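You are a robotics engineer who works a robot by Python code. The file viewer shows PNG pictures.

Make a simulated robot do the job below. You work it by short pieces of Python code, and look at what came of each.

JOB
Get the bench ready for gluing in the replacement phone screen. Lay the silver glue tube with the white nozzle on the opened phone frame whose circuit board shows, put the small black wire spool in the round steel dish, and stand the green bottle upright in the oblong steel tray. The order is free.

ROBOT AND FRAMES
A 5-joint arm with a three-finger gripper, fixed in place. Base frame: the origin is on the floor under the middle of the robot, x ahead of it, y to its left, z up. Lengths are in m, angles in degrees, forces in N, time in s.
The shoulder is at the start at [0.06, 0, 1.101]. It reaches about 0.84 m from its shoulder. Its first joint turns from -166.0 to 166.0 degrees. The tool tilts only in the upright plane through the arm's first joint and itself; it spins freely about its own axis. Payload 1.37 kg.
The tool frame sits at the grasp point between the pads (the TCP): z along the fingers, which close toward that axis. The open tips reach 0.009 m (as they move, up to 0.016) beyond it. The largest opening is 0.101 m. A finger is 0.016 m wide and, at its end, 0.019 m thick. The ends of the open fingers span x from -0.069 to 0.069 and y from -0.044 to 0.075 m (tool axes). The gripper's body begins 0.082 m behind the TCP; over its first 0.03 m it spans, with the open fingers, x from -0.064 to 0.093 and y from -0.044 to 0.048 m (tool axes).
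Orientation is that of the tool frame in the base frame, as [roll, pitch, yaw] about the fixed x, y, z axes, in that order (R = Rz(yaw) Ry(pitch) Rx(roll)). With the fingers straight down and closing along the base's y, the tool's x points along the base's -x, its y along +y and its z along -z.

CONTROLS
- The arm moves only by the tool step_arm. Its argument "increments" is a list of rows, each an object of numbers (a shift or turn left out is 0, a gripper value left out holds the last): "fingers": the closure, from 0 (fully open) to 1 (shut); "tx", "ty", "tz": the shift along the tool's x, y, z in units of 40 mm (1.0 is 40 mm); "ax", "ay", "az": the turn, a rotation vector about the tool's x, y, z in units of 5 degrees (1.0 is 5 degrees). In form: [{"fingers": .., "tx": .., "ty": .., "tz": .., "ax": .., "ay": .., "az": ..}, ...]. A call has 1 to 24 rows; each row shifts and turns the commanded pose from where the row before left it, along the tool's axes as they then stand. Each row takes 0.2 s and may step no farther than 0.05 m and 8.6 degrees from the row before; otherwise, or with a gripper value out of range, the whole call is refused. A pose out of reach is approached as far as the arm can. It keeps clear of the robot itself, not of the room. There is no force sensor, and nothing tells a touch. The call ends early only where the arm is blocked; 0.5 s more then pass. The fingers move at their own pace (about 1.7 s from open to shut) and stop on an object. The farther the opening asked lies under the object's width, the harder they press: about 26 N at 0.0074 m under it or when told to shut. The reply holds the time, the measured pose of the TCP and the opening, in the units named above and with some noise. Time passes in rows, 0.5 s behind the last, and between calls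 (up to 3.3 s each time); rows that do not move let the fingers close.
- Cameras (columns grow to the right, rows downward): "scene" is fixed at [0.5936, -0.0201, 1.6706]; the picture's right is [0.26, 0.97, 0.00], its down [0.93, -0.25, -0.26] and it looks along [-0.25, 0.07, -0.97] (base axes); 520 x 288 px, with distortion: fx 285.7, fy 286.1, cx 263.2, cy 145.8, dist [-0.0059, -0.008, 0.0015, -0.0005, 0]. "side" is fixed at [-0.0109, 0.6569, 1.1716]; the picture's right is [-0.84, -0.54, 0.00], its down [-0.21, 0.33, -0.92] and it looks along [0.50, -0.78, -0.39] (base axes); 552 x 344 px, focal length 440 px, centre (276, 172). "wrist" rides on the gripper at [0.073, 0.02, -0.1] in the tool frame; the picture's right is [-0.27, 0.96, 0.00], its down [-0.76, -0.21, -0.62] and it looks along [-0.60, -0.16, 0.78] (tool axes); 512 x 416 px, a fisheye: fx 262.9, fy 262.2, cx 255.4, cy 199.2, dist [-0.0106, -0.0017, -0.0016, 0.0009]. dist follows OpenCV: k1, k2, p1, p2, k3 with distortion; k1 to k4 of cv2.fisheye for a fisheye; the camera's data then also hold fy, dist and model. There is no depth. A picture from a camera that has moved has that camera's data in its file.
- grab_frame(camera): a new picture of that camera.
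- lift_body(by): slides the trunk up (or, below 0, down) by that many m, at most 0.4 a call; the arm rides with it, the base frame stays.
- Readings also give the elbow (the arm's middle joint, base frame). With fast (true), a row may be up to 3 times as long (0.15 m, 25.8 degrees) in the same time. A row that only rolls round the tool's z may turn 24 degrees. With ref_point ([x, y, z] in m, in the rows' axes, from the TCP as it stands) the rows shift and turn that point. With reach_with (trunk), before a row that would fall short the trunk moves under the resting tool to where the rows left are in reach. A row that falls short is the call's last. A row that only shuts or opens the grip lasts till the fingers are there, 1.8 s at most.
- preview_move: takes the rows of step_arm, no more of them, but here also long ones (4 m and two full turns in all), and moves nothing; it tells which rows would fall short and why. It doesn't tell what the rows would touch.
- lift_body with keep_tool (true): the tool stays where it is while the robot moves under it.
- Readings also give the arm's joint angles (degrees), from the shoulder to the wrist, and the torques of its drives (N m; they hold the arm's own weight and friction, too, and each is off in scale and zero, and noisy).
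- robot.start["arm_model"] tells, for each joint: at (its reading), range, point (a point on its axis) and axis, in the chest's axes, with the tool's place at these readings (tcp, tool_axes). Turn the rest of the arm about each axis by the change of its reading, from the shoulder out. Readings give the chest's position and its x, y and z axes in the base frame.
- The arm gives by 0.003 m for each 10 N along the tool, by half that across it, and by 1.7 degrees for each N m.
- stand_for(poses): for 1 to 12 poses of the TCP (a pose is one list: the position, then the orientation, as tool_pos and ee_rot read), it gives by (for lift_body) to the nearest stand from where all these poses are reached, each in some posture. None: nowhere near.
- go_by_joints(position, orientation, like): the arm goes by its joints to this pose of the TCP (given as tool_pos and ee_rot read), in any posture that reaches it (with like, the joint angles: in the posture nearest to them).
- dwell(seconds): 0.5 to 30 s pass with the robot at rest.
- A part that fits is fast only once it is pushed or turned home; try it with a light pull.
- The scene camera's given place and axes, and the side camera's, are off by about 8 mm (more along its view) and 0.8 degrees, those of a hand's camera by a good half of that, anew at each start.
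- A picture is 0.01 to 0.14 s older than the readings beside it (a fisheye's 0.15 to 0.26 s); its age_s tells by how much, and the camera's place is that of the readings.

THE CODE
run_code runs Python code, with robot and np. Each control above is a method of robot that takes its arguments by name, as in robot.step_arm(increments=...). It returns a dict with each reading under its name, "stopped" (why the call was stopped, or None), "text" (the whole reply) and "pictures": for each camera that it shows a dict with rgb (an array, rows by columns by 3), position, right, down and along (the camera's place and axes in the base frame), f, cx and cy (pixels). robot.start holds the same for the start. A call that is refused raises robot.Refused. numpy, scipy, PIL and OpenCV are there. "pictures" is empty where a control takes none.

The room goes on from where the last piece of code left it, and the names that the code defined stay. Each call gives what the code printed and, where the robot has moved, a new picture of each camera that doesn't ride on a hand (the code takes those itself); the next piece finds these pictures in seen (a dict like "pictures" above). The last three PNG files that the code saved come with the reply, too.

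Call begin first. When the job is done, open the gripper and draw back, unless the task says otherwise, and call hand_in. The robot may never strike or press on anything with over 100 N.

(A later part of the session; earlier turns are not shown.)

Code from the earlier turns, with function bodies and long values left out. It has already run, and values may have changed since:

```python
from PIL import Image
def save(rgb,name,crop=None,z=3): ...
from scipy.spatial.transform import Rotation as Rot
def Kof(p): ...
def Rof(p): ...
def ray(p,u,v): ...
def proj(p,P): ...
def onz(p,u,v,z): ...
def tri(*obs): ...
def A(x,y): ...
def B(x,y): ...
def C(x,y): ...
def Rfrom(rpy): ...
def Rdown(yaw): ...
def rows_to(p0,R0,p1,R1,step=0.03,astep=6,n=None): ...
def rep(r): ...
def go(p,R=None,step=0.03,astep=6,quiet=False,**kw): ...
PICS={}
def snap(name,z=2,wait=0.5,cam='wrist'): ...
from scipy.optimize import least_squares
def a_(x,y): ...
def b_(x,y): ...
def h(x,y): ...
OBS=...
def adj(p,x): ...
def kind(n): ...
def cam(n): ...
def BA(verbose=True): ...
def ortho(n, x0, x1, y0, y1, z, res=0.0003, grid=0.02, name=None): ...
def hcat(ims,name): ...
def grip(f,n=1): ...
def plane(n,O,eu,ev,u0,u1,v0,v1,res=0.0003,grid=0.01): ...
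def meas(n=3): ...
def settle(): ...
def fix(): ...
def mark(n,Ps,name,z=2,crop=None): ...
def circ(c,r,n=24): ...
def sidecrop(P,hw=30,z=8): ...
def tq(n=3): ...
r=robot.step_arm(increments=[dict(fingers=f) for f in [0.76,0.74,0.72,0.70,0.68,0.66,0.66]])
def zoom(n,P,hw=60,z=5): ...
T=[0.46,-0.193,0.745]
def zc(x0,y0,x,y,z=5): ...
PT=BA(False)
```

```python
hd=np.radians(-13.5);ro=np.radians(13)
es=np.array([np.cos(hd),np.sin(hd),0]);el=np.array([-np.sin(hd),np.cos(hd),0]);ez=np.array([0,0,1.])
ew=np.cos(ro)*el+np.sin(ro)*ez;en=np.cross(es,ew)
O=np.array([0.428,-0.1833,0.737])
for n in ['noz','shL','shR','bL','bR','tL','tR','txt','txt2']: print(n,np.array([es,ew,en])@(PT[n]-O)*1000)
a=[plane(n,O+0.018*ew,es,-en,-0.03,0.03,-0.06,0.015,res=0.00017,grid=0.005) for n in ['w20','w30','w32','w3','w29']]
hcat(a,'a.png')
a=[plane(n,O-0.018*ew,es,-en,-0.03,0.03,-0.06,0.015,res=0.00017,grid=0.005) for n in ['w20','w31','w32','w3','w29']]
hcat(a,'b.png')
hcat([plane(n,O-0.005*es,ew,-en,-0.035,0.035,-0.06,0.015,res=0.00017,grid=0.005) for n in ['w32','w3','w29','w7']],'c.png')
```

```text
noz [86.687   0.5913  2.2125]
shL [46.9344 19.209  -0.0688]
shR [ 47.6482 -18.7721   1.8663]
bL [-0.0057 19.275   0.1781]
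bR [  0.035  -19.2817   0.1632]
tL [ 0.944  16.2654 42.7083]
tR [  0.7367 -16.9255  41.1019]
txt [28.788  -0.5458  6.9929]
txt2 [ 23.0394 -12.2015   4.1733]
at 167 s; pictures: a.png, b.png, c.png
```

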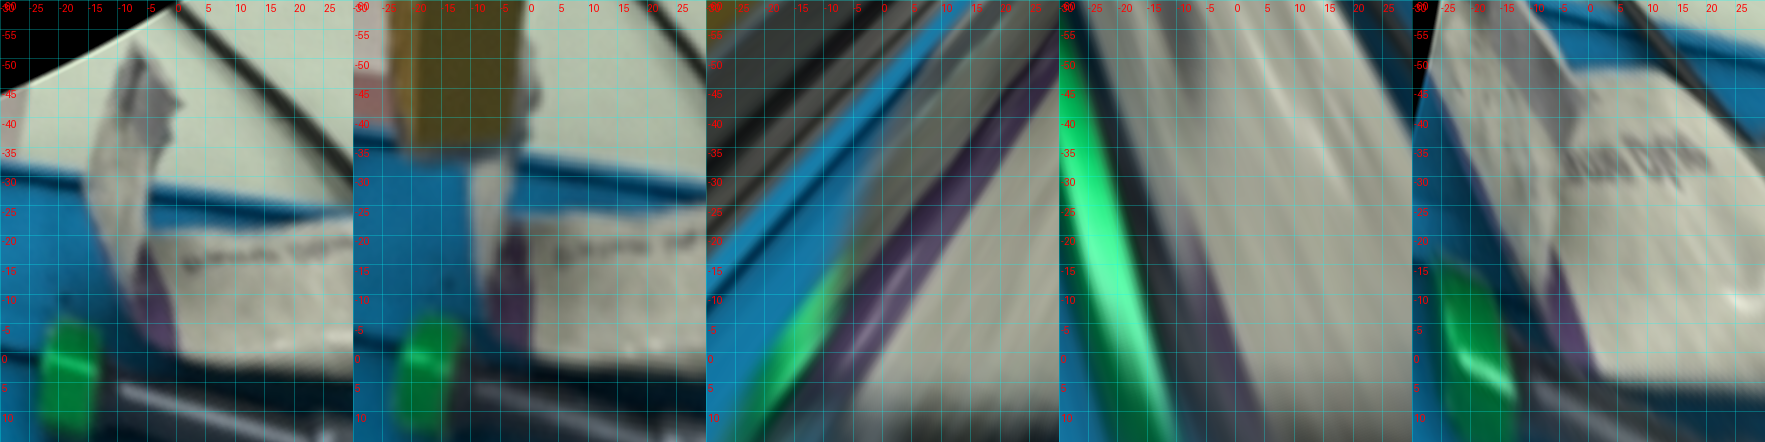

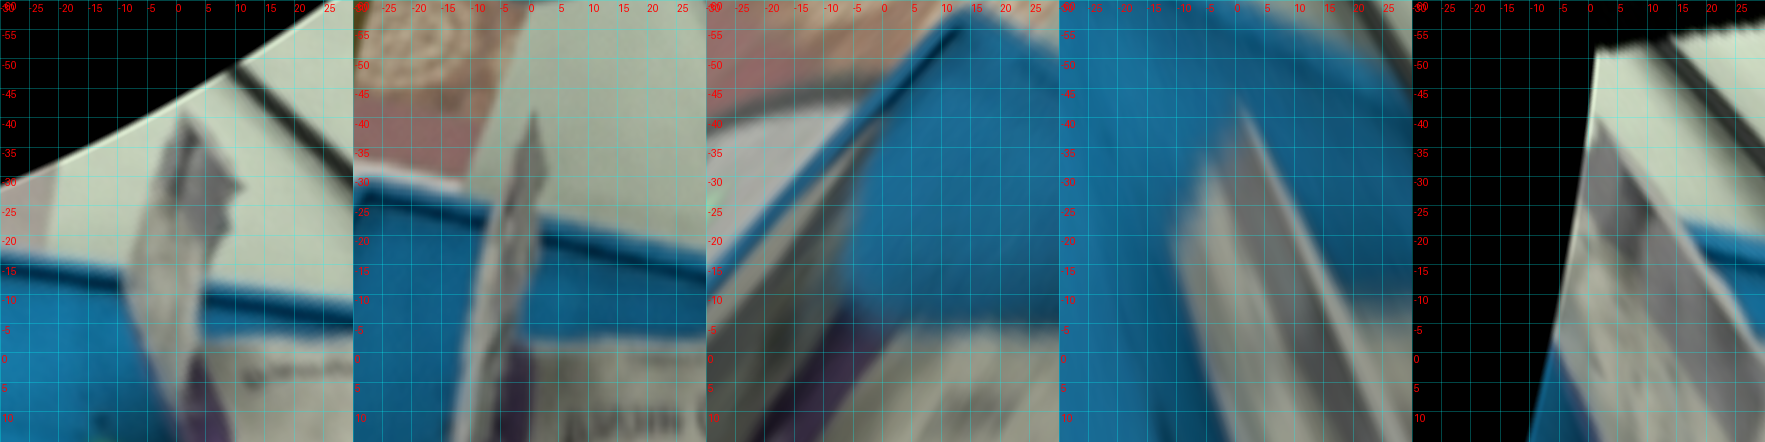

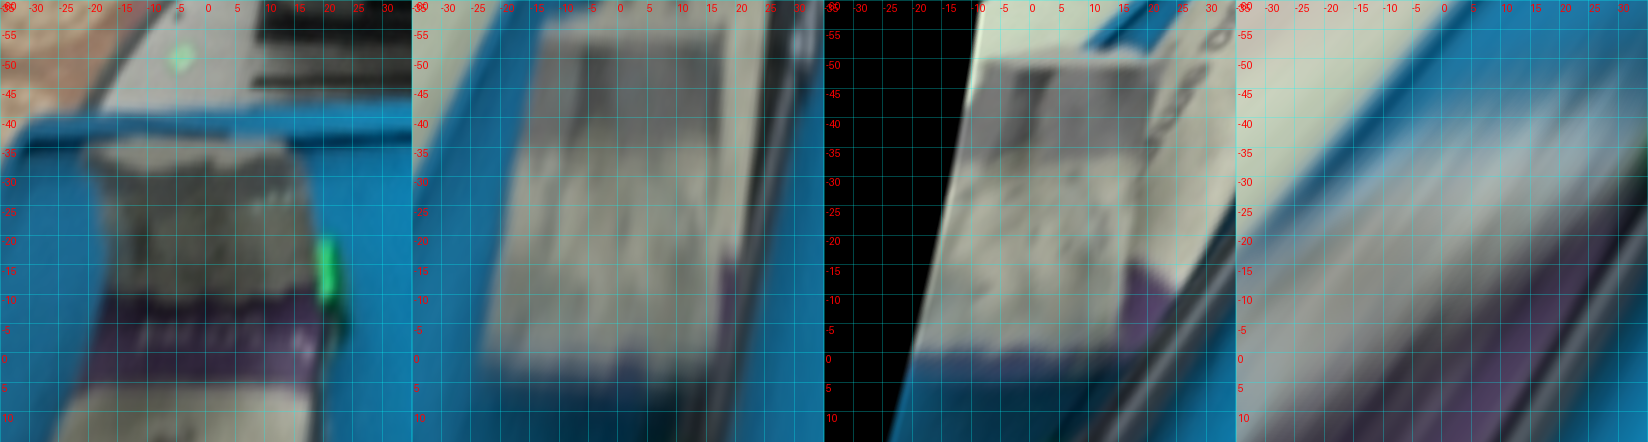

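```python
G=O-0.0065*es+0.020*en; TC=G+0.005*es; TC[2]=0.765; print(G,TC)
grip(0.42)
go([TC[0],TC[1],0.81],Rdown(256.5),step=0.02)
settle()
go([TC[0],TC[1],0.785],step=0.008)
p,R=settle()
snap('w34')
pts=[PT[n] for n in ['noz','shL','shR','bL','bR','tL','tR','green']]+[G+0.018*ew,G-0.018*ew]
mark('w34',pts,'a.png',5,(140,80,360,280))
```

```text
[ 0.4206 -0.1862  0.7565] [ 0.4255 -0.1873  0.765 ]
t 168.6 pos [0.4625, -0.2335, 0.803] rot [179.9, 0.0, -90.5] open 0.0575 stop None q [30.3, 58.0, 0.0, 92.4, 0.0, 29.7, -119.9] tq [0.18, -15.93, -0.44, -2.91, 0.04, -0.07, -0.01] chest [-0.0005, 0.001, 1.1007]
t 169.7 pos [0.4284, -0.1853, 0.8103] rot [-179.5, 0.0, -103.6] open 0.0575 stop None q [26.8, 52.0, 0.0, 108.1, 0.0, 19.4, -103.2] tq [0.38, -14.27, -0.51, -1.95, 0.06, -0.02, -0.06] chest [-0.0006, 0.0011, 1.1007]
meas [ 0.4281 -0.185   0.8102] err mm [2.6088 2.2745 0.15  ] rot err [0.3    0.1001 0.0497]
t 171.8 pos [0.4262, -0.1874, 0.7849] rot [-179.8, -0.1, -103.6] open 0.0575 stop None q [27.0, 56.0, 0.0, 106.9, 0.0, 16.8, -103.4] tq [0.12, -14.53, -0.43, -2.09, 0.06, -0.2, -0.03] chest [-0.0006, 0.0011, 1.1007]
meas [ 0.4262 -0.1874  0.7852] err mm [ 0.6588 -0.0755  0.15  ] rot err [ 0.3     0.1    -0.0003]
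at 173 s; pictures: scene, side, w34.png, a.png
```

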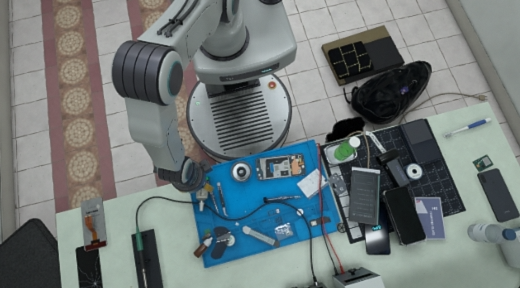

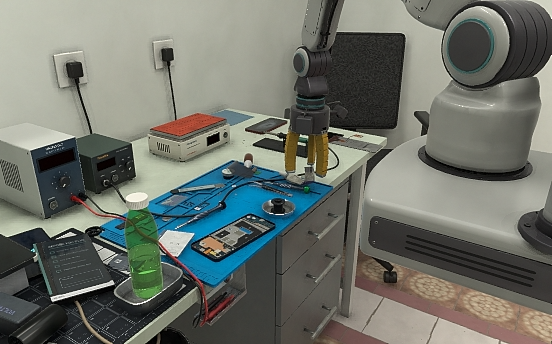

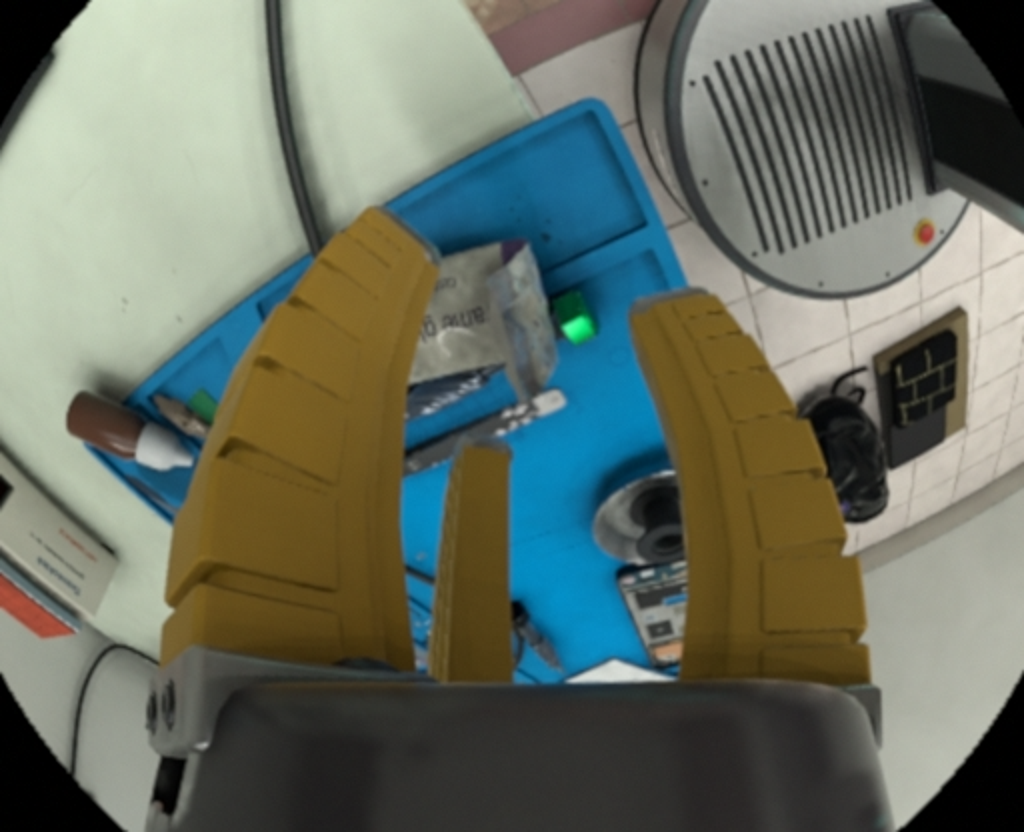

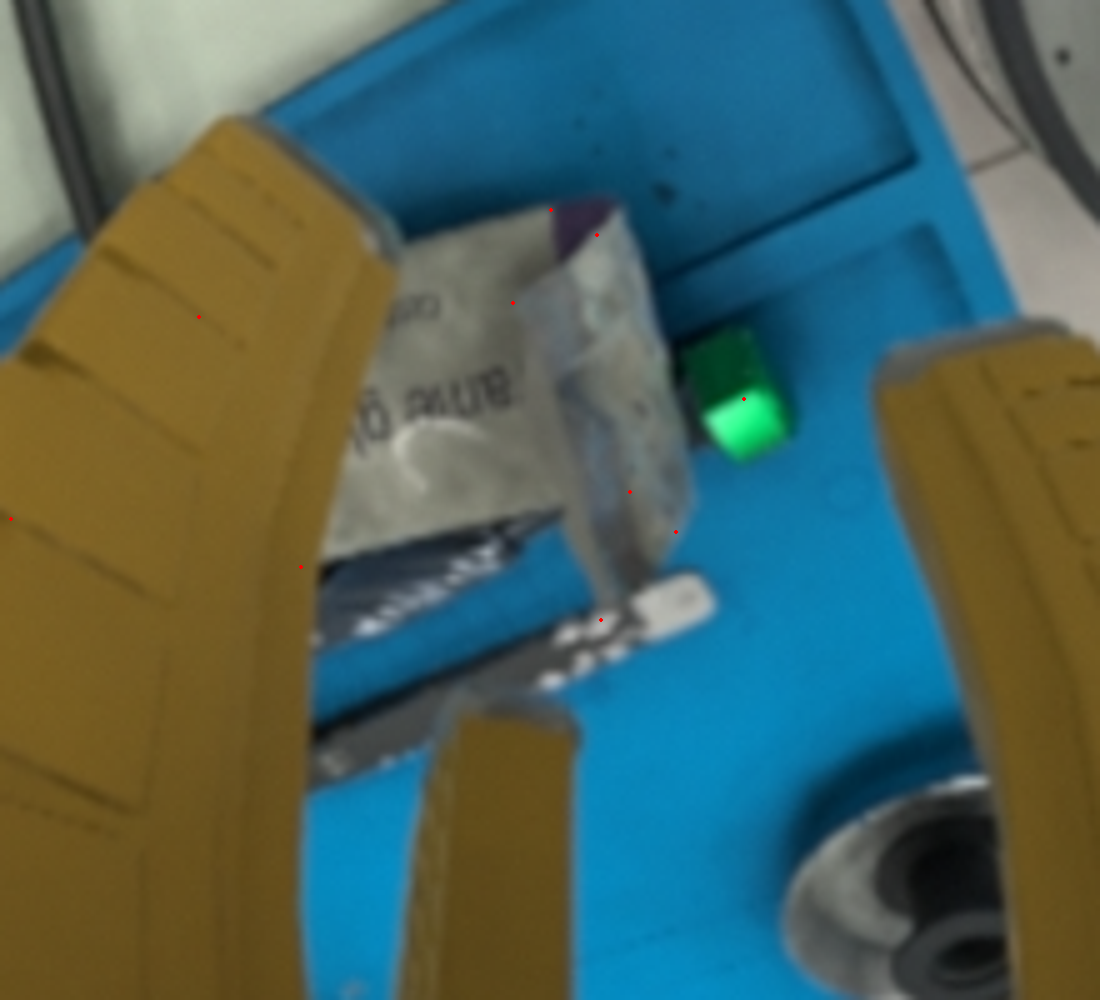

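```python
def wc(name,box=(150,80,370,280),z=3):
    p=snap(name); return Image.fromarray(p['rgb']).crop(box).resize(((box[2]-box[0])*z,(box[3]-box[1])*z),Image.BICUBIC)
go([TC[0]-0.0008,TC[1],0.7655],step=0.005)
settle()
ims=[wc('w35')]
r=robot.step_arm(increments=[dict(fingers=f) for f in [0.5,0.56,0.62,0.68,0.73,0.78]]);rep(r)
ims.append(wc('w36'))
r=robot.step_arm(increments=[dict(fingers=f) for f in [0.82,0.85,0.88]]);rep(r)
ims.append(wc('w37'))
hcat(ims,'a.png')
```

```text
t 174.6 pos [0.4254, -0.1867, 0.7668] rot [-179.7, -0.1, -103.6] open 0.0575 stop None q [27.2, 58.8, 0.0, 106.3, 0.0, 14.6, -103.6] tq [0.15, -14.65, -0.48, -1.86, 0.03, -0.17, 0.02] chest [-0.0006, 0.0011, 1.1007]
meas [ 0.4254 -0.1865  0.7665] err mm [0.7088 0.8245 1.05  ] rot err [ 0.3     0.1    -0.0003]
t 177.6 pos [0.4249, -0.1872, 0.7638] rot [-179.7, -0.1, -103.5] open 0.021 stop None q [27.1, 59.0, 0.0, 106.2, 0.0, 14.6, -103.5] tq [0.2, -14.31, -0.49, -1.94, 0.07, -0.11, 0.0] chest [-0.0006, 0.0011, 1.1007]
t 179.2 pos [0.4255, -0.186, 0.7657] rot [-179.7, -0.1, -103.6] open 0.0117 stop None q [27.2, 58.8, 0.0, 106.3, 0.0, 14.5, -103.7] tq [0.26, -14.46, -0.58, -1.48, 0.09, -0.16, -0.03] chest [-0.0006, 0.0011, 1.1007]
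at 180 s; pictures: scene, side, w36.png, w37.png, a.png
```

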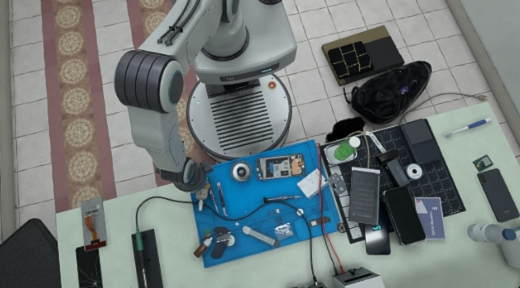

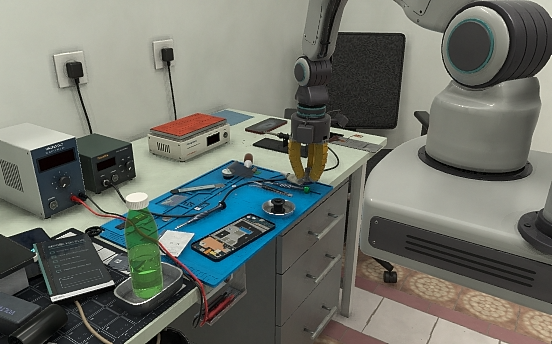

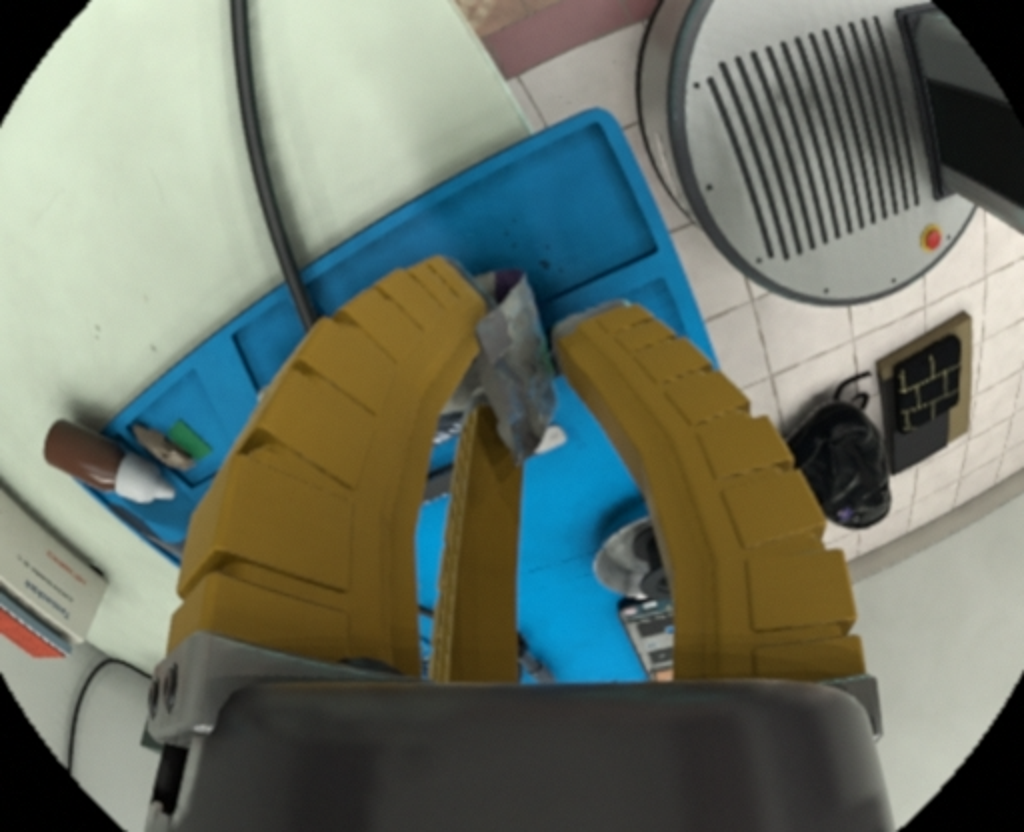

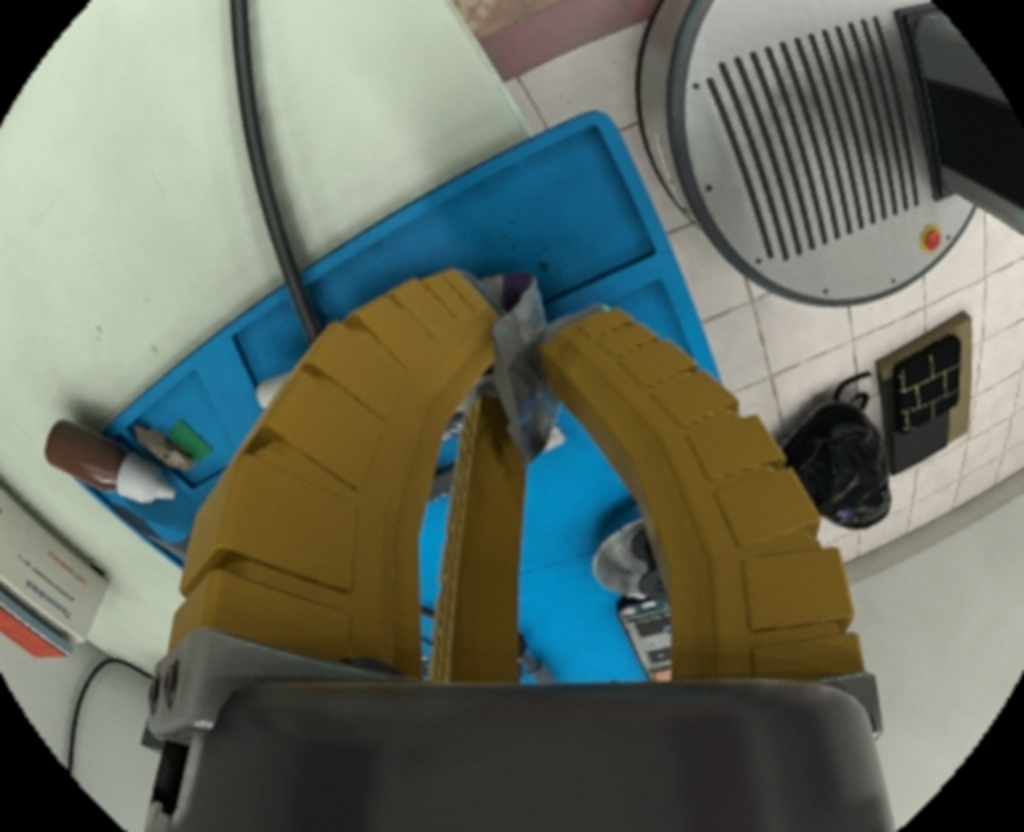

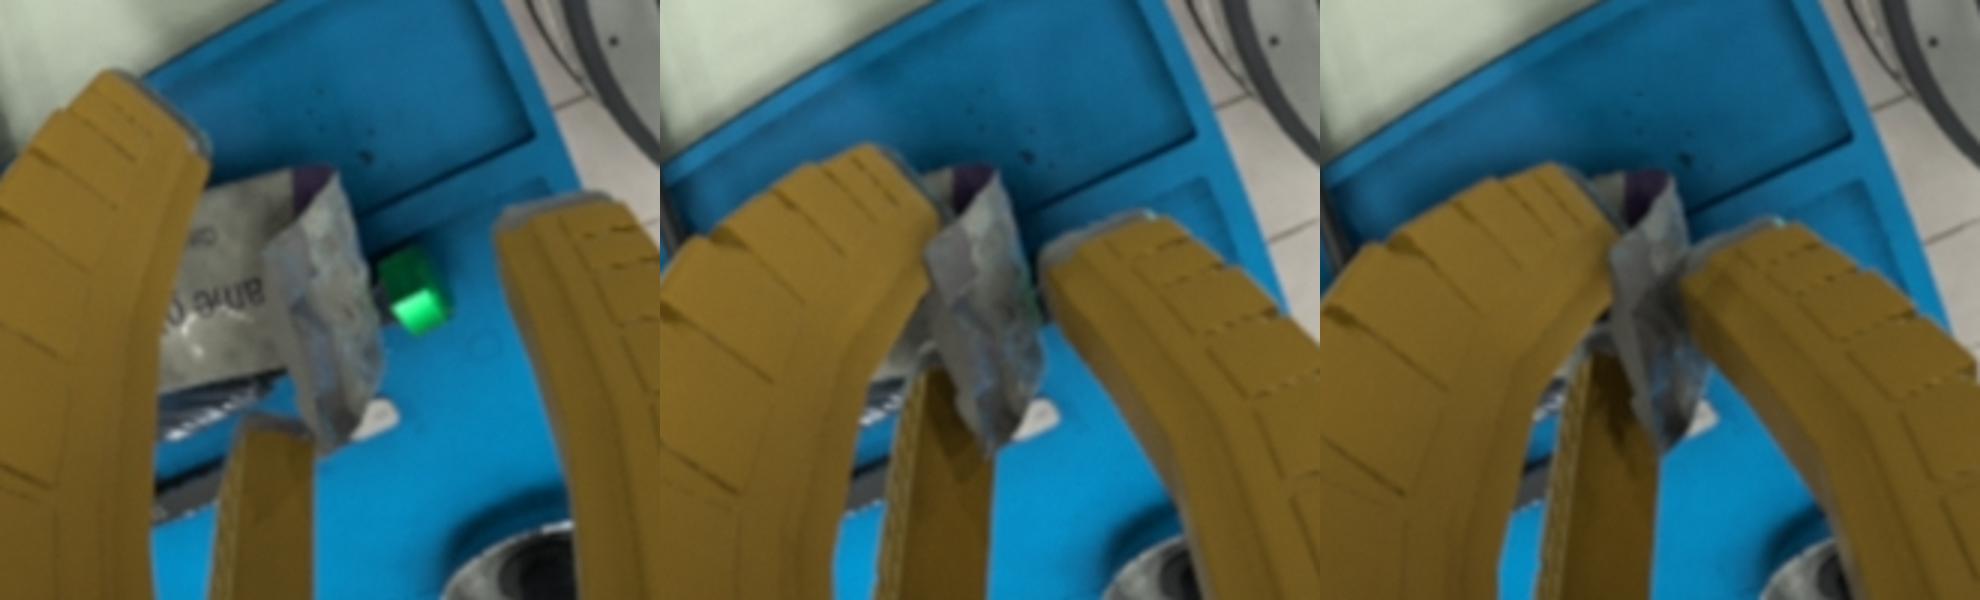

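```python
r=robot.step_arm(increments=[dict(fingers=f) for f in [0.90,0.92,0.94,0.96,0.98,1.0,1.0,1.0]]);rep(r)
ims=[wc('w38',(110,80,330,280))]
sc0=sidecrop([0.45,-0.19,0.76])
go([TC[0]-0.0008,TC[1],0.775],step=0.003)
ims.append(wc('w39',(110,80,330,280)))
sc1=sidecrop([0.45,-0.19,0.76])
go([TC[0]-0.0008,TC[1],0.79],step=0.004)
ims.append(wc('w40',(110,80,330,280)))
sc2=sidecrop([0.45,-0.19,0.76])
hcat(ims,'a.png');hcat([sc0,sc1,sc2],'b.png')
```

```text
t 181.6 pos [0.4256, -0.1855, 0.7654] rot [-179.8, 0.0, -103.6] open 0.0034 stop None q [27.2, 58.9, 0.0, 106.2, 0.0, 14.7, -103.6] tq [0.07, -14.41, -0.38, -2.15, 0.07, -0.12, 0.02] chest [-0.0006, 0.0011, 1.1007]
t 183.2 pos [0.427, -0.1857, 0.7732] rot [-179.8, -0.1, -103.5] open 0.0034 stop None q [26.9, 57.6, 0.0, 106.3, 0.0, 15.9, -103.4] tq [0.17, -14.88, -0.39, -2.27, 0.09, -0.03, 0.04] chest [-0.0006, 0.0011, 1.1007]
t 184.8 pos [0.4255, -0.1862, 0.7885] rot [-179.8, -0.1, -103.6] open 0.0034 stop None q [27.0, 55.2, 0.0, 107.3, 0.0, 17.3, -103.4] tq [0.13, -14.35, -0.43, -1.99, 0.03, -0.04, 0.0] chest [-0.0006, 0.0011, 1.1007]
at 185 s; pictures: scene, side, w40.png, a.png, b.png
```

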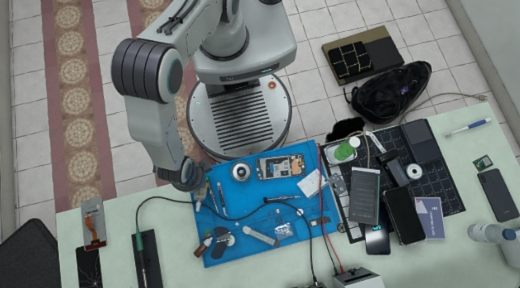

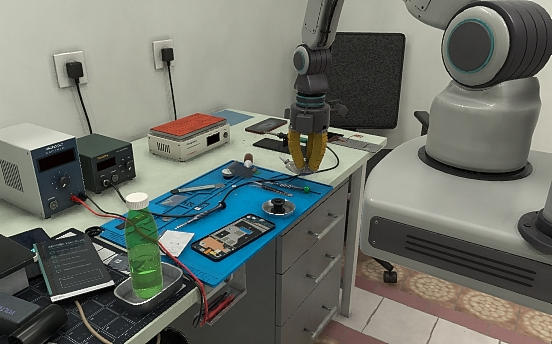

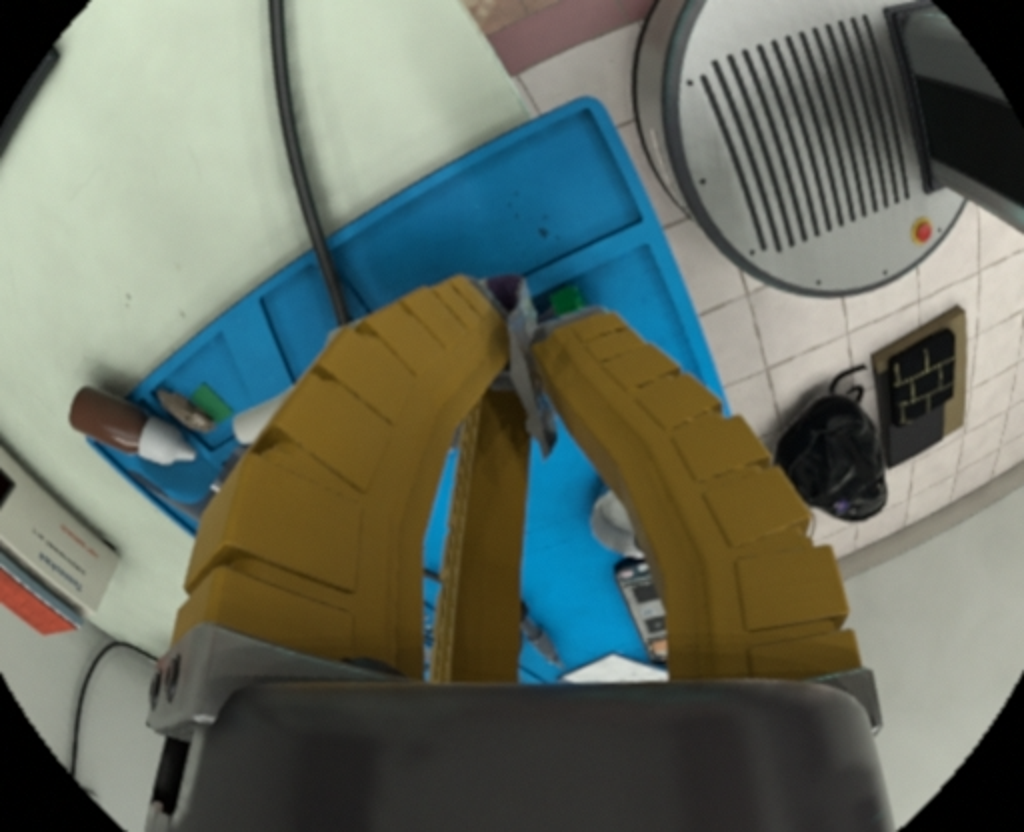

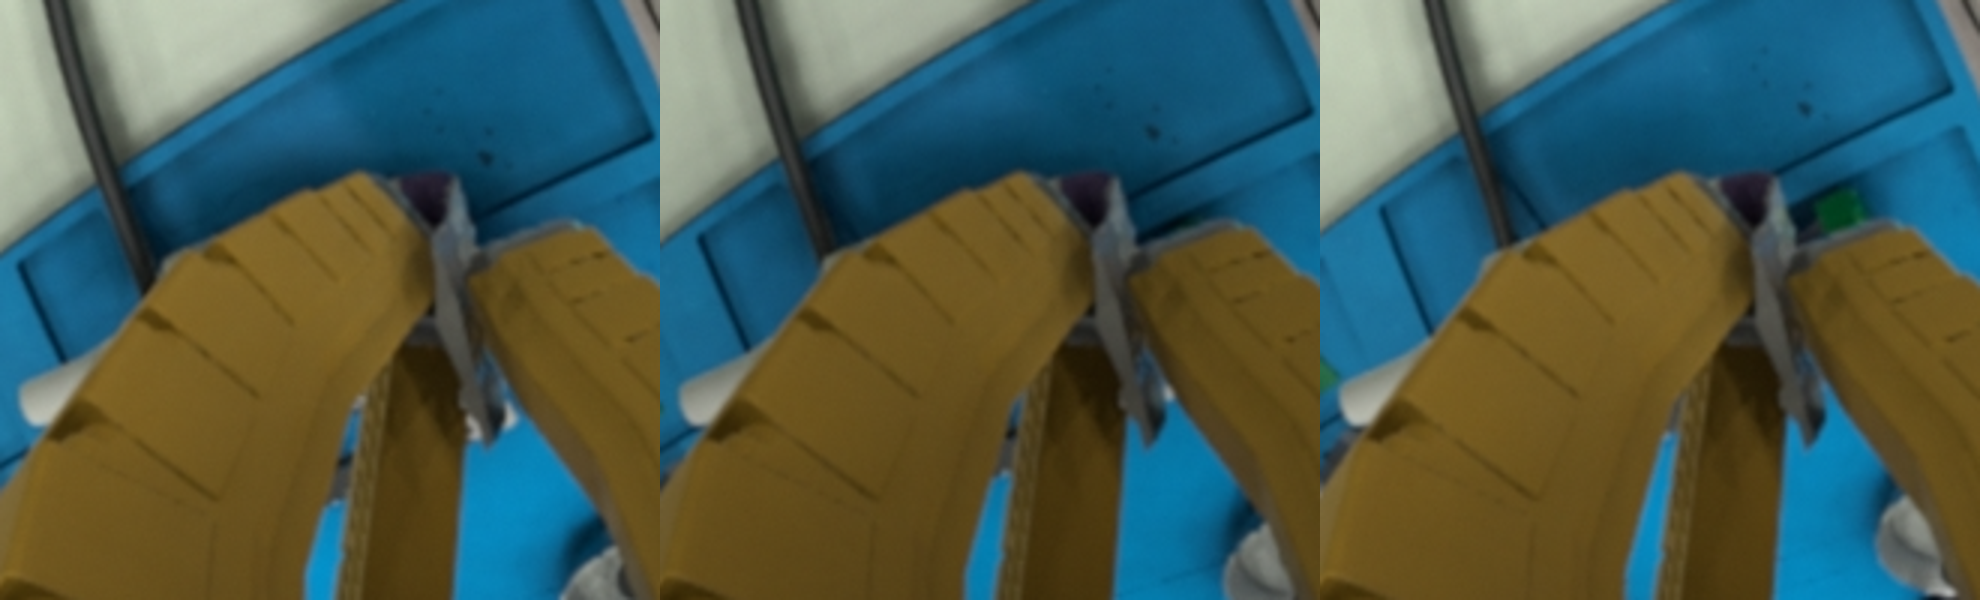

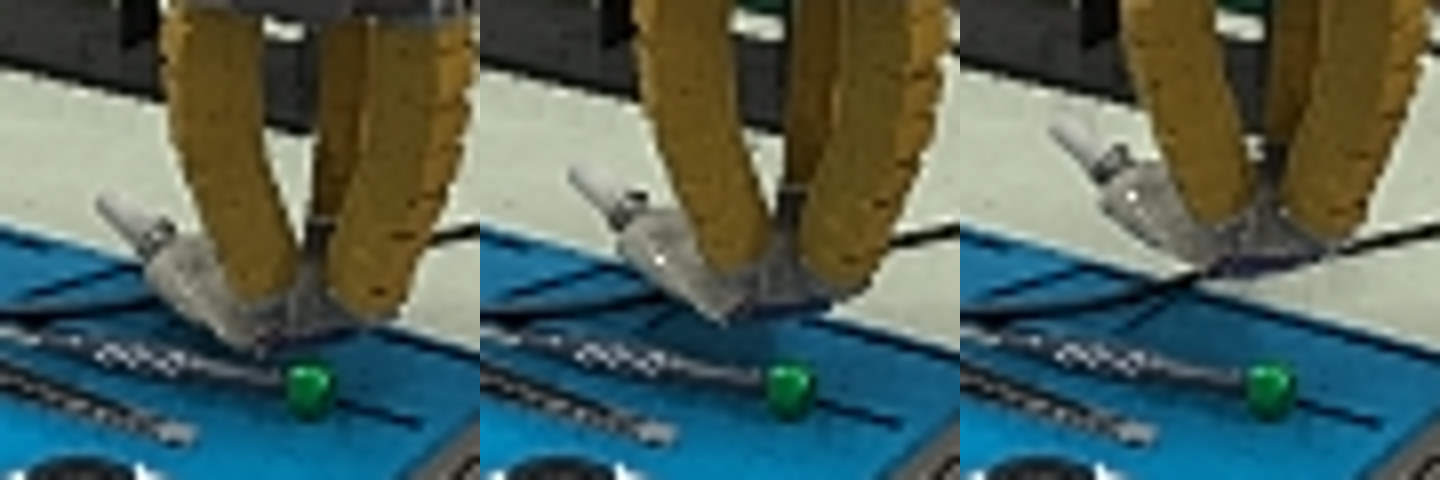

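```python
go([TC[0],TC[1],0.83],step=0.008)
go([0.44,0.06,0.83],Rdown(185),step=0.015,astep=4)
pH,RH=settle()
snap('w41')
for n,c in [('sd4','side'),('sc4','scene')]: PICS[n]=robot.grab_frame(camera=c)['pictures'][c]
zoom('sd4',pH+[0,-0.03,-0.01],40,10).save('a.png')
zoom('sc4',pH+[0,-0.03,-0.01],40,10).save('b.png')
```

```text
t 186.9 pos [0.426, -0.1859, 0.8302] rot [-179.8, -0.1, -103.5] open 0.0034 stop None q [27.0, 49.2, 0.0, 108.9, 0.0, 21.7, -103.4] tq [-0.05, -14.16, -0.35, -2.41, 0.05, -0.04, 0.03] chest [-0.0006, 0.0012, 1.1007]
t 190.9 pos [0.442, 0.0604, 0.8288] rot [-179.9, 0.1, -175.1] open 0.0034 stop None q [-9.0, 47.3, 0.0, 114.8, 0.0, 17.8, 4.0] tq [0.38, -13.04, -0.58, -2.14, 0.07, -0.03, -0.07] chest [-0.0004, 0.0018, 1.1009]
meas [0.4419 0.06   0.8287] err mm [ 1.9  0.  -1.3] rot err [ 0.   0.  -0.2]
sd4 crop (207, 141, 287, 221) 10
sc4 crop (226, 126, 306, 206) 10
at 192 s; pictures: scene, side, w41.png, a.png, b.png
```

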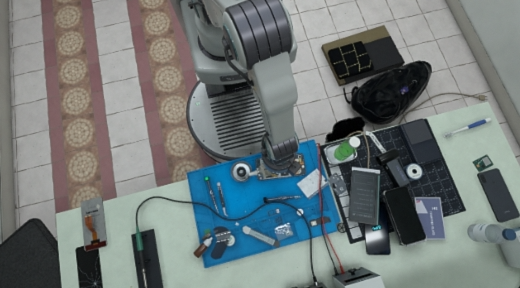

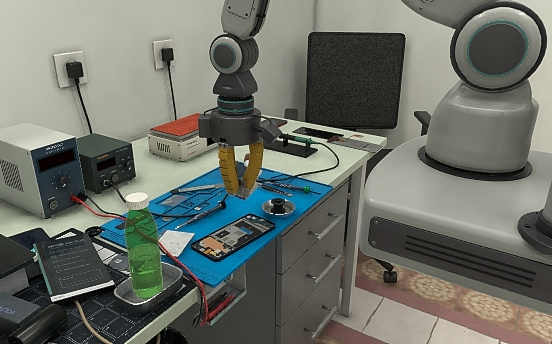

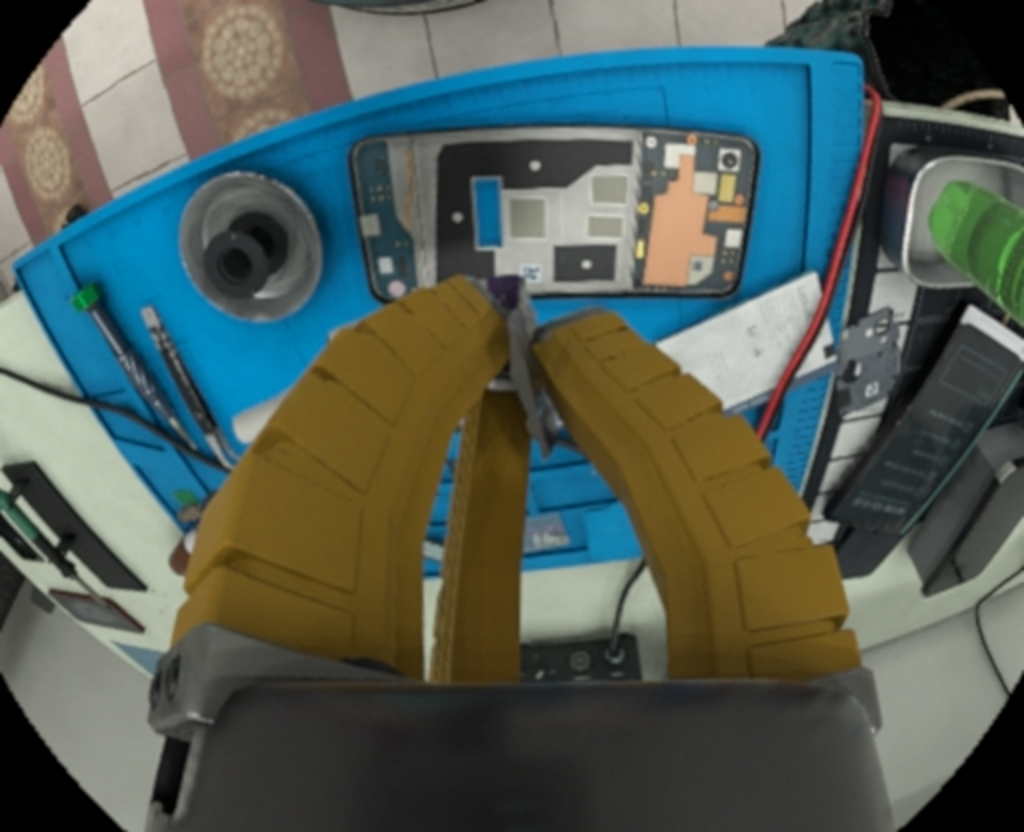

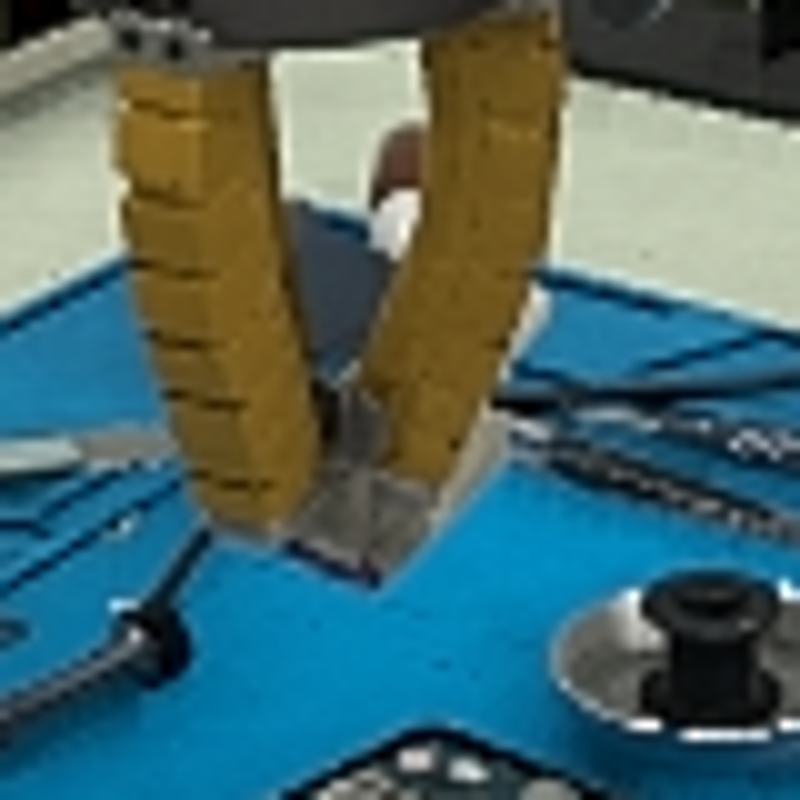

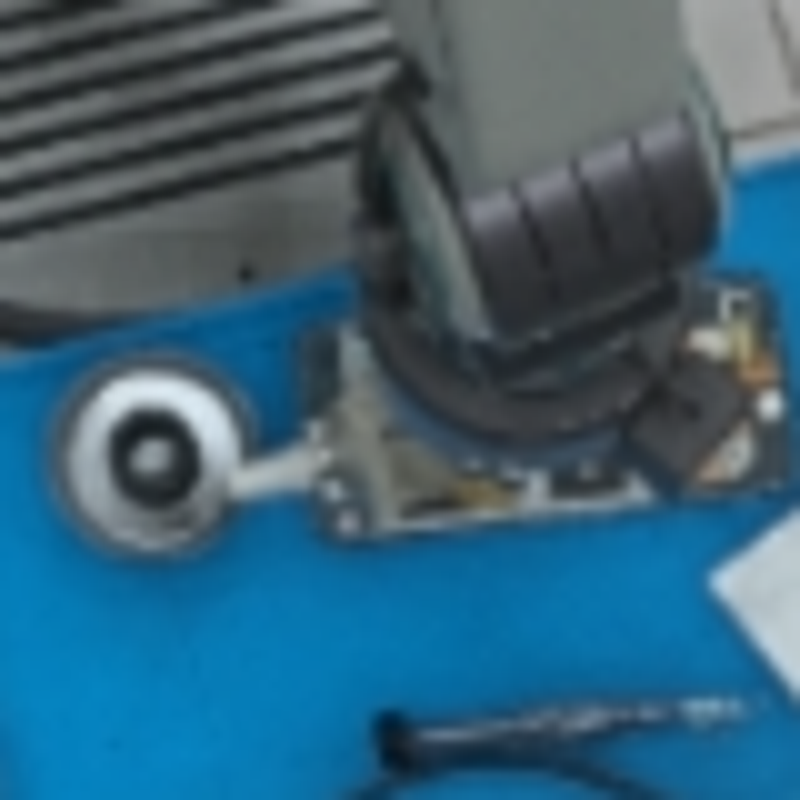

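```python
Mt={n:np.array([es,ew,en])@(PT[n]-O) for n in ['noz','shL','shR','bL','bR','tL','tR']}
ob=[('w41','noz',h(235,431)),('w41','tL',h(546,458)),('w41','bR',h(486,278)),('w41','shR',h(330,332)),('w41','tR',h(508,318)),('sd4','noz',zc(207,141,538,292,10)),('sd4','bR',zc(207,141,385,582,10)),('sc4','noz',zc(226,126,232,487,10))]
def f(x):
    R=Rot.from_euler('xyz',x[3:],degrees=True).as_matrix()
    return np.concatenate([proj(cam(c),x[:3]+R@Mt[n])[0]-uv for c,n,uv in ob])
o=least_squares(f,[0.445,0.055,0.80,13,-17,-85],x_scale=[.001]*3+[1]*3);print(o.x,np.round(o.fun,1))
Rtube=Rot.from_euler('xyz',o.x[3:],degrees=True).as_matrix()
Rin=RH.T@Rtube; pin=RH.T@(o.x[:3]-pH); print(pin)
# rough tube surface
surf=[]
for s_,hw,ht in [(0.0,0.019,0.003),(0.012,0.019,0.005),(0.03,0.019,0.007),(0.047,0.019,0.008),(0.062,0.008,0.008),(0.087,0.004,0.004)]:
    for a in np.linspace(0,2*np.pi,16,endpoint=False): surf.append([s_,hw*np.cos(a),ht*np.sin(a)])
for w_ in [-0.019,0.019]: surf+= [[-0.005,w_,0.002],[-0.008,w_,0.01]]
surf=np.array(surf)
def plan(yaw,tilt,mid=(0.4378,0.080),zs=0.7265):
    p=np.array([0.44,0.11,0.76])
    for i in range(6):
        a=np.arctan2(p[1],p[0]-0.06); ax=np.array([-np.sin(a),np.cos(a),0])
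        R=Rot.from_rotvec(ax*np.radians(tilt)).as_matrix()@Rdown(yaw)
        S=(R@(pin[:,None]+Rin@surf.T)).T
        m=R@(pin+Rin@np.array([0.033,0,0]))
        p=np.array([mid[0]-m[0],mid[1]-m[1],zs-S[:,2].min()])
    return p,R,Rot.from_matrix(R@Rin).as_euler('xyz',degrees=True)
for yaw in [172,180,190,200]:
    for tilt in [10,14,18]:
        p,R,e=plan(yaw,tilt);print(yaw,tilt,p,e)
```

```text
[  0.449    0.0561   0.7996  14.9388 -12.5192 -88.6301] [ 0.8 -0.1 -0.2 -0.1  0.6  0.4 -1.7  0.   0.3 -0.2 -0.3  0.3 -0.2  0.3
 -0.3 -0.3]
[-0.0068 -0.0045  0.0291]
172 10 [0.4418 0.118  0.7592] [  5.7915 -17.1984 -99.4778]
172 14 [0.4431 0.1184 0.7586] [  2.012  -18.9569 -98.3045]
172 18 [0.4443 0.1188 0.7582] [ -1.8462 -20.6372 -96.9971]
180 10 [0.4367 0.1178 0.7593] [  5.2448 -15.9473 -91.4402]
180 14 [0.4381 0.1182 0.7588] [  1.281  -17.1996 -90.3091]
180 18 [0.4393 0.1186 0.7587] [ -2.735  -18.3733 -89.0818]
190 10 [0.4305 0.1165 0.7594] [  4.8181 -14.2781 -81.4788]
190 14 [0.4319 0.1169 0.7591] [  0.7296 -14.8636 -80.4498]
190 18 [0.4333 0.1173 0.7591] [ -3.3798 -15.3764 -79.3775]
200 10 [0.4247 0.1141 0.7596] [  4.6943 -12.5341 -71.6025]
200 14 [0.4262 0.1145 0.7593] [  0.5988 -12.4313 -70.7169]
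200 18 [0.4277 0.115  0.7594] [ -3.4926 -12.267  -69.8415]
at 192 s; pictures: none, as the robot has not moved
```

```python
pP,RP,e=plan(178,14);print(pP,e)
go([pP[0],pP[1],0.82],Rdown(178),step=0.015,astep=4)
go([pP[0],pP[1],0.80],RP,step=0.01,astep=3)
settle()
go([pP[0],pP[1],0.772],RP,step=0.006)
settle()
snap('w42')
sidecrop([0.44,0.09,0.75],40,10).save('a.png')
```

```text
[0.4393 0.1183 0.7587] [  1.4402 -17.6496 -92.2985]
t 193.6 pos [0.4421, 0.1198, 0.8189] rot [-179.9, -0.1, 178.1] open 0.0034 stop None q [-17.4, 50.0, 0.0, 110.9, 0.0, 19.1, 19.4] tq [-0.21, -14.5, -0.52, -2.42, 0.05, -0.02, 0.01] chest [-0.0004, 0.002, 1.1009]
t 195.0 pos [0.441, 0.1183, 0.799] rot [-175.3, -13.0, 177.5] open 0.0034 stop None q [-17.2, 58.6, 0.0, 94.9, 0.0, 40.4, 19.3] tq [-0.16, -15.21, -0.35, -2.59, 0.09, 0.34, 0.03] chest [-0.0002, 0.002, 1.1009]
meas [0.441  0.1185 0.799 ] err mm [ 1.6846  0.1767 -1.    ] rot err [-0.0063 -0.2992 -0.0202]
t 197.2 pos [0.4414, 0.1177, 0.7711] rot [-175.4, -13.0, 177.4] open 0.0034 stop None q [-17.1, 62.4, 0.0, 93.5, 0.0, 37.8, 19.2] tq [0.36, -16.01, -0.53, -2.36, 0.05, 0.19, -0.02] chest [-0.0002, 0.002, 1.1009]
meas [0.4415 0.1177 0.7715] err mm [ 2.1346 -0.5733 -0.45  ] rot err [-0.1289 -0.2912  0.0766]
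at 199 s; pictures: scene, side, w42.png, a.png
```

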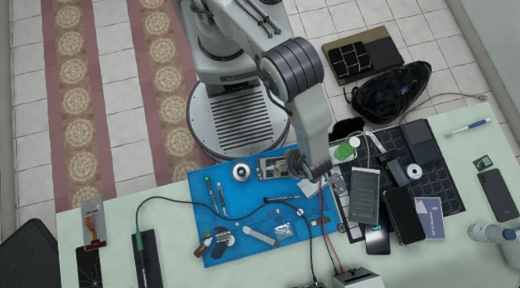

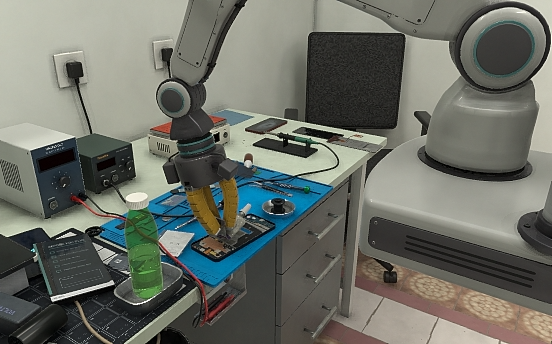

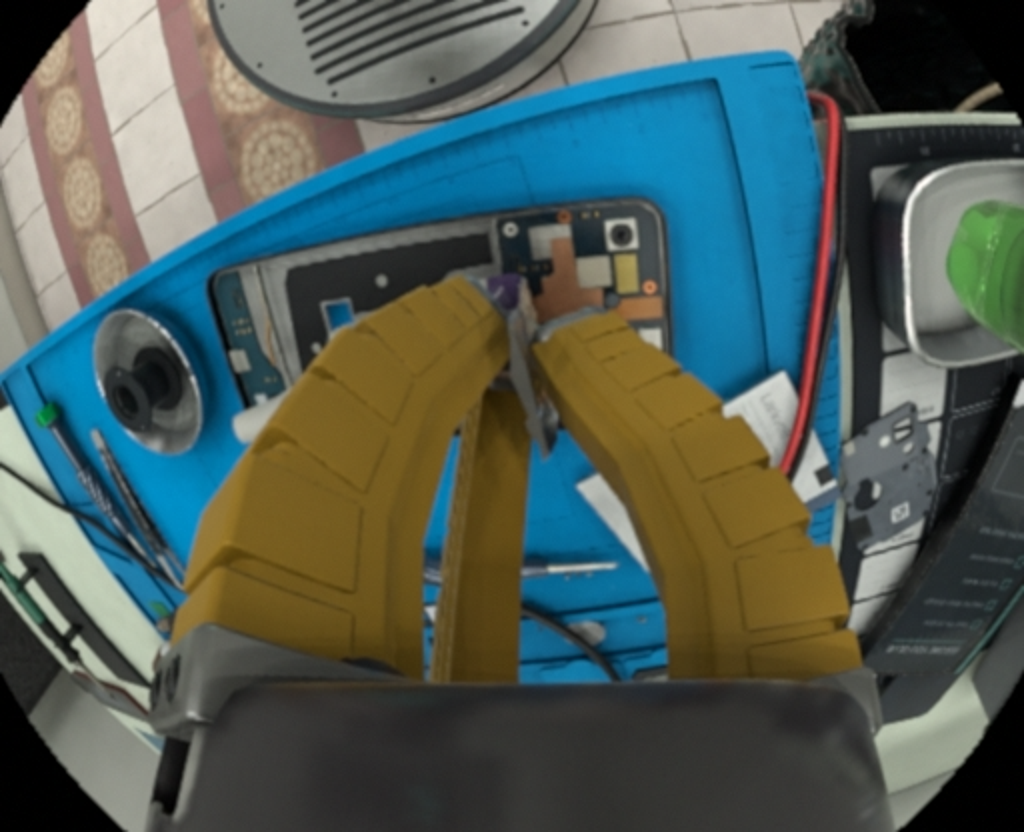

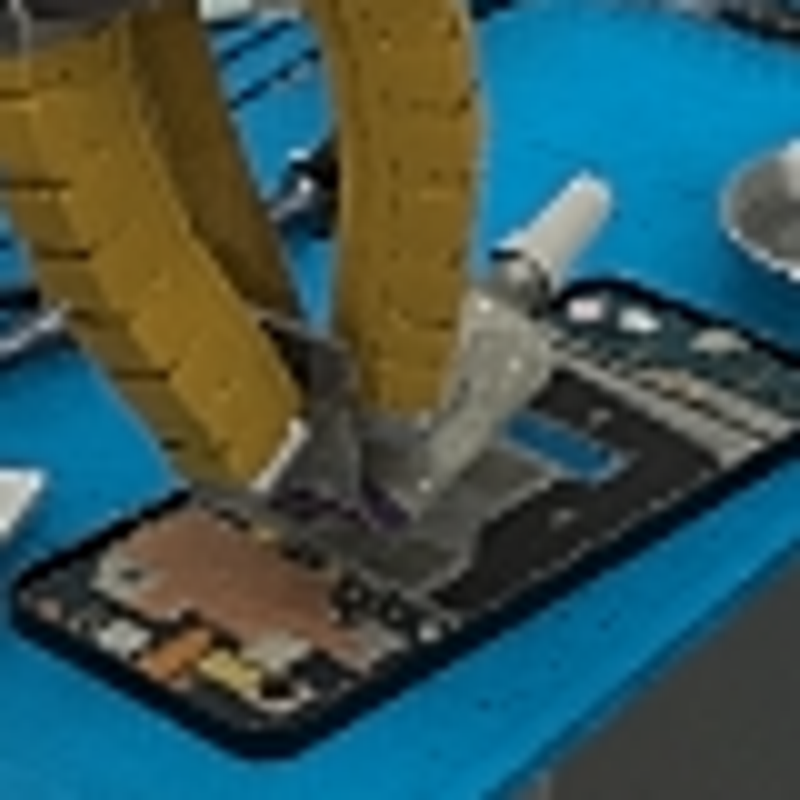

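```python
x_,y_=0.4372,0.1105
a=np.arctan2(y_,x_-0.06);RP=Rot.from_rotvec(np.array([-np.sin(a),np.cos(a),0])*np.radians(14)).as_matrix()@Rdown(178)
go([x_,y_,0.772],RP,step=0.004)
go([x_,y_,0.766],RP,step=0.003)
t0,p0,o0=tq();print(t0,p0,o0)
for z in [0.7635,0.7615,0.760,0.7585,0.757,0.7555,0.754]:
    go([x_,y_,z],step=0.002,quiet=True)
    t,p,o=tq(2);print(z,p,t,o)
    if t[1]-t0[1]>0.7 or o-o0>0.0003: break
snap('w43')
sidecrop([0.44,0.09,0.75],40,10).save('a.png')
```

```text
t 199.8 pos [0.4405, 0.1121, 0.7724] rot [-175.6, -13.1, 177.4] open 0.0034 stop None q [-16.2, 62.1, 0.0, 94.6, 0.0, 37.0, 18.3] tq [-0.21, -15.19, -0.48, -2.48, 0.07, 0.33, 0.03] chest [-0.0003, 0.0019, 1.1009]
t 200.6 pos [0.4405, 0.1103, 0.7653] rot [-175.6, -13.2, 177.4] open 0.0034 stop None q [-16.1, 63.0, 0.0, 94.2, 0.0, 36.5, 18.2] tq [0.33, -15.64, -0.55, -2.32, 0.06, 0.16, -0.04] chest [-0.0002, 0.0019, 1.1009]
[  0.25   -15.7033  -0.4567  -2.0867   0.06     0.2633  -0.0133] [0.4406 0.1104 0.7656] 0.0034
0.7635 [0.4398 0.1119 0.763 ] [  0.135 -15.615  -0.44   -2.055   0.06    0.26   -0.015] 0.0034
0.7615 [0.4416 0.1111 0.7619] [  0.265 -15.655  -0.6    -2.1     0.055   0.255  -0.025] 0.0034
0.76 [0.4404 0.1129 0.758 ] [  0.27  -15.7    -0.425  -2.1     0.065   0.27   -0.025] 0.0034
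0.7585 [0.4397 0.1131 0.7579] [  0.28  -15.74   -0.435  -2.165   0.05    0.25   -0.03 ] 0.0034
0.757 [0.44   0.1128 0.7567] [  0.34  -15.68   -0.555  -2.      0.06    0.22   -0.015] 0.0034
0.7555 [0.441  0.1129 0.7568] [  0.105 -15.44   -0.55   -2.375   0.065   0.015  -0.01 ] 0.0034
0.754 [0.4407 0.1134 0.7565] [ -0.155 -14.47   -0.46   -1.57    0.06    0.195  -0.045] 0.004
at 214 s; pictures: scene, side, w43.png, a.png
```

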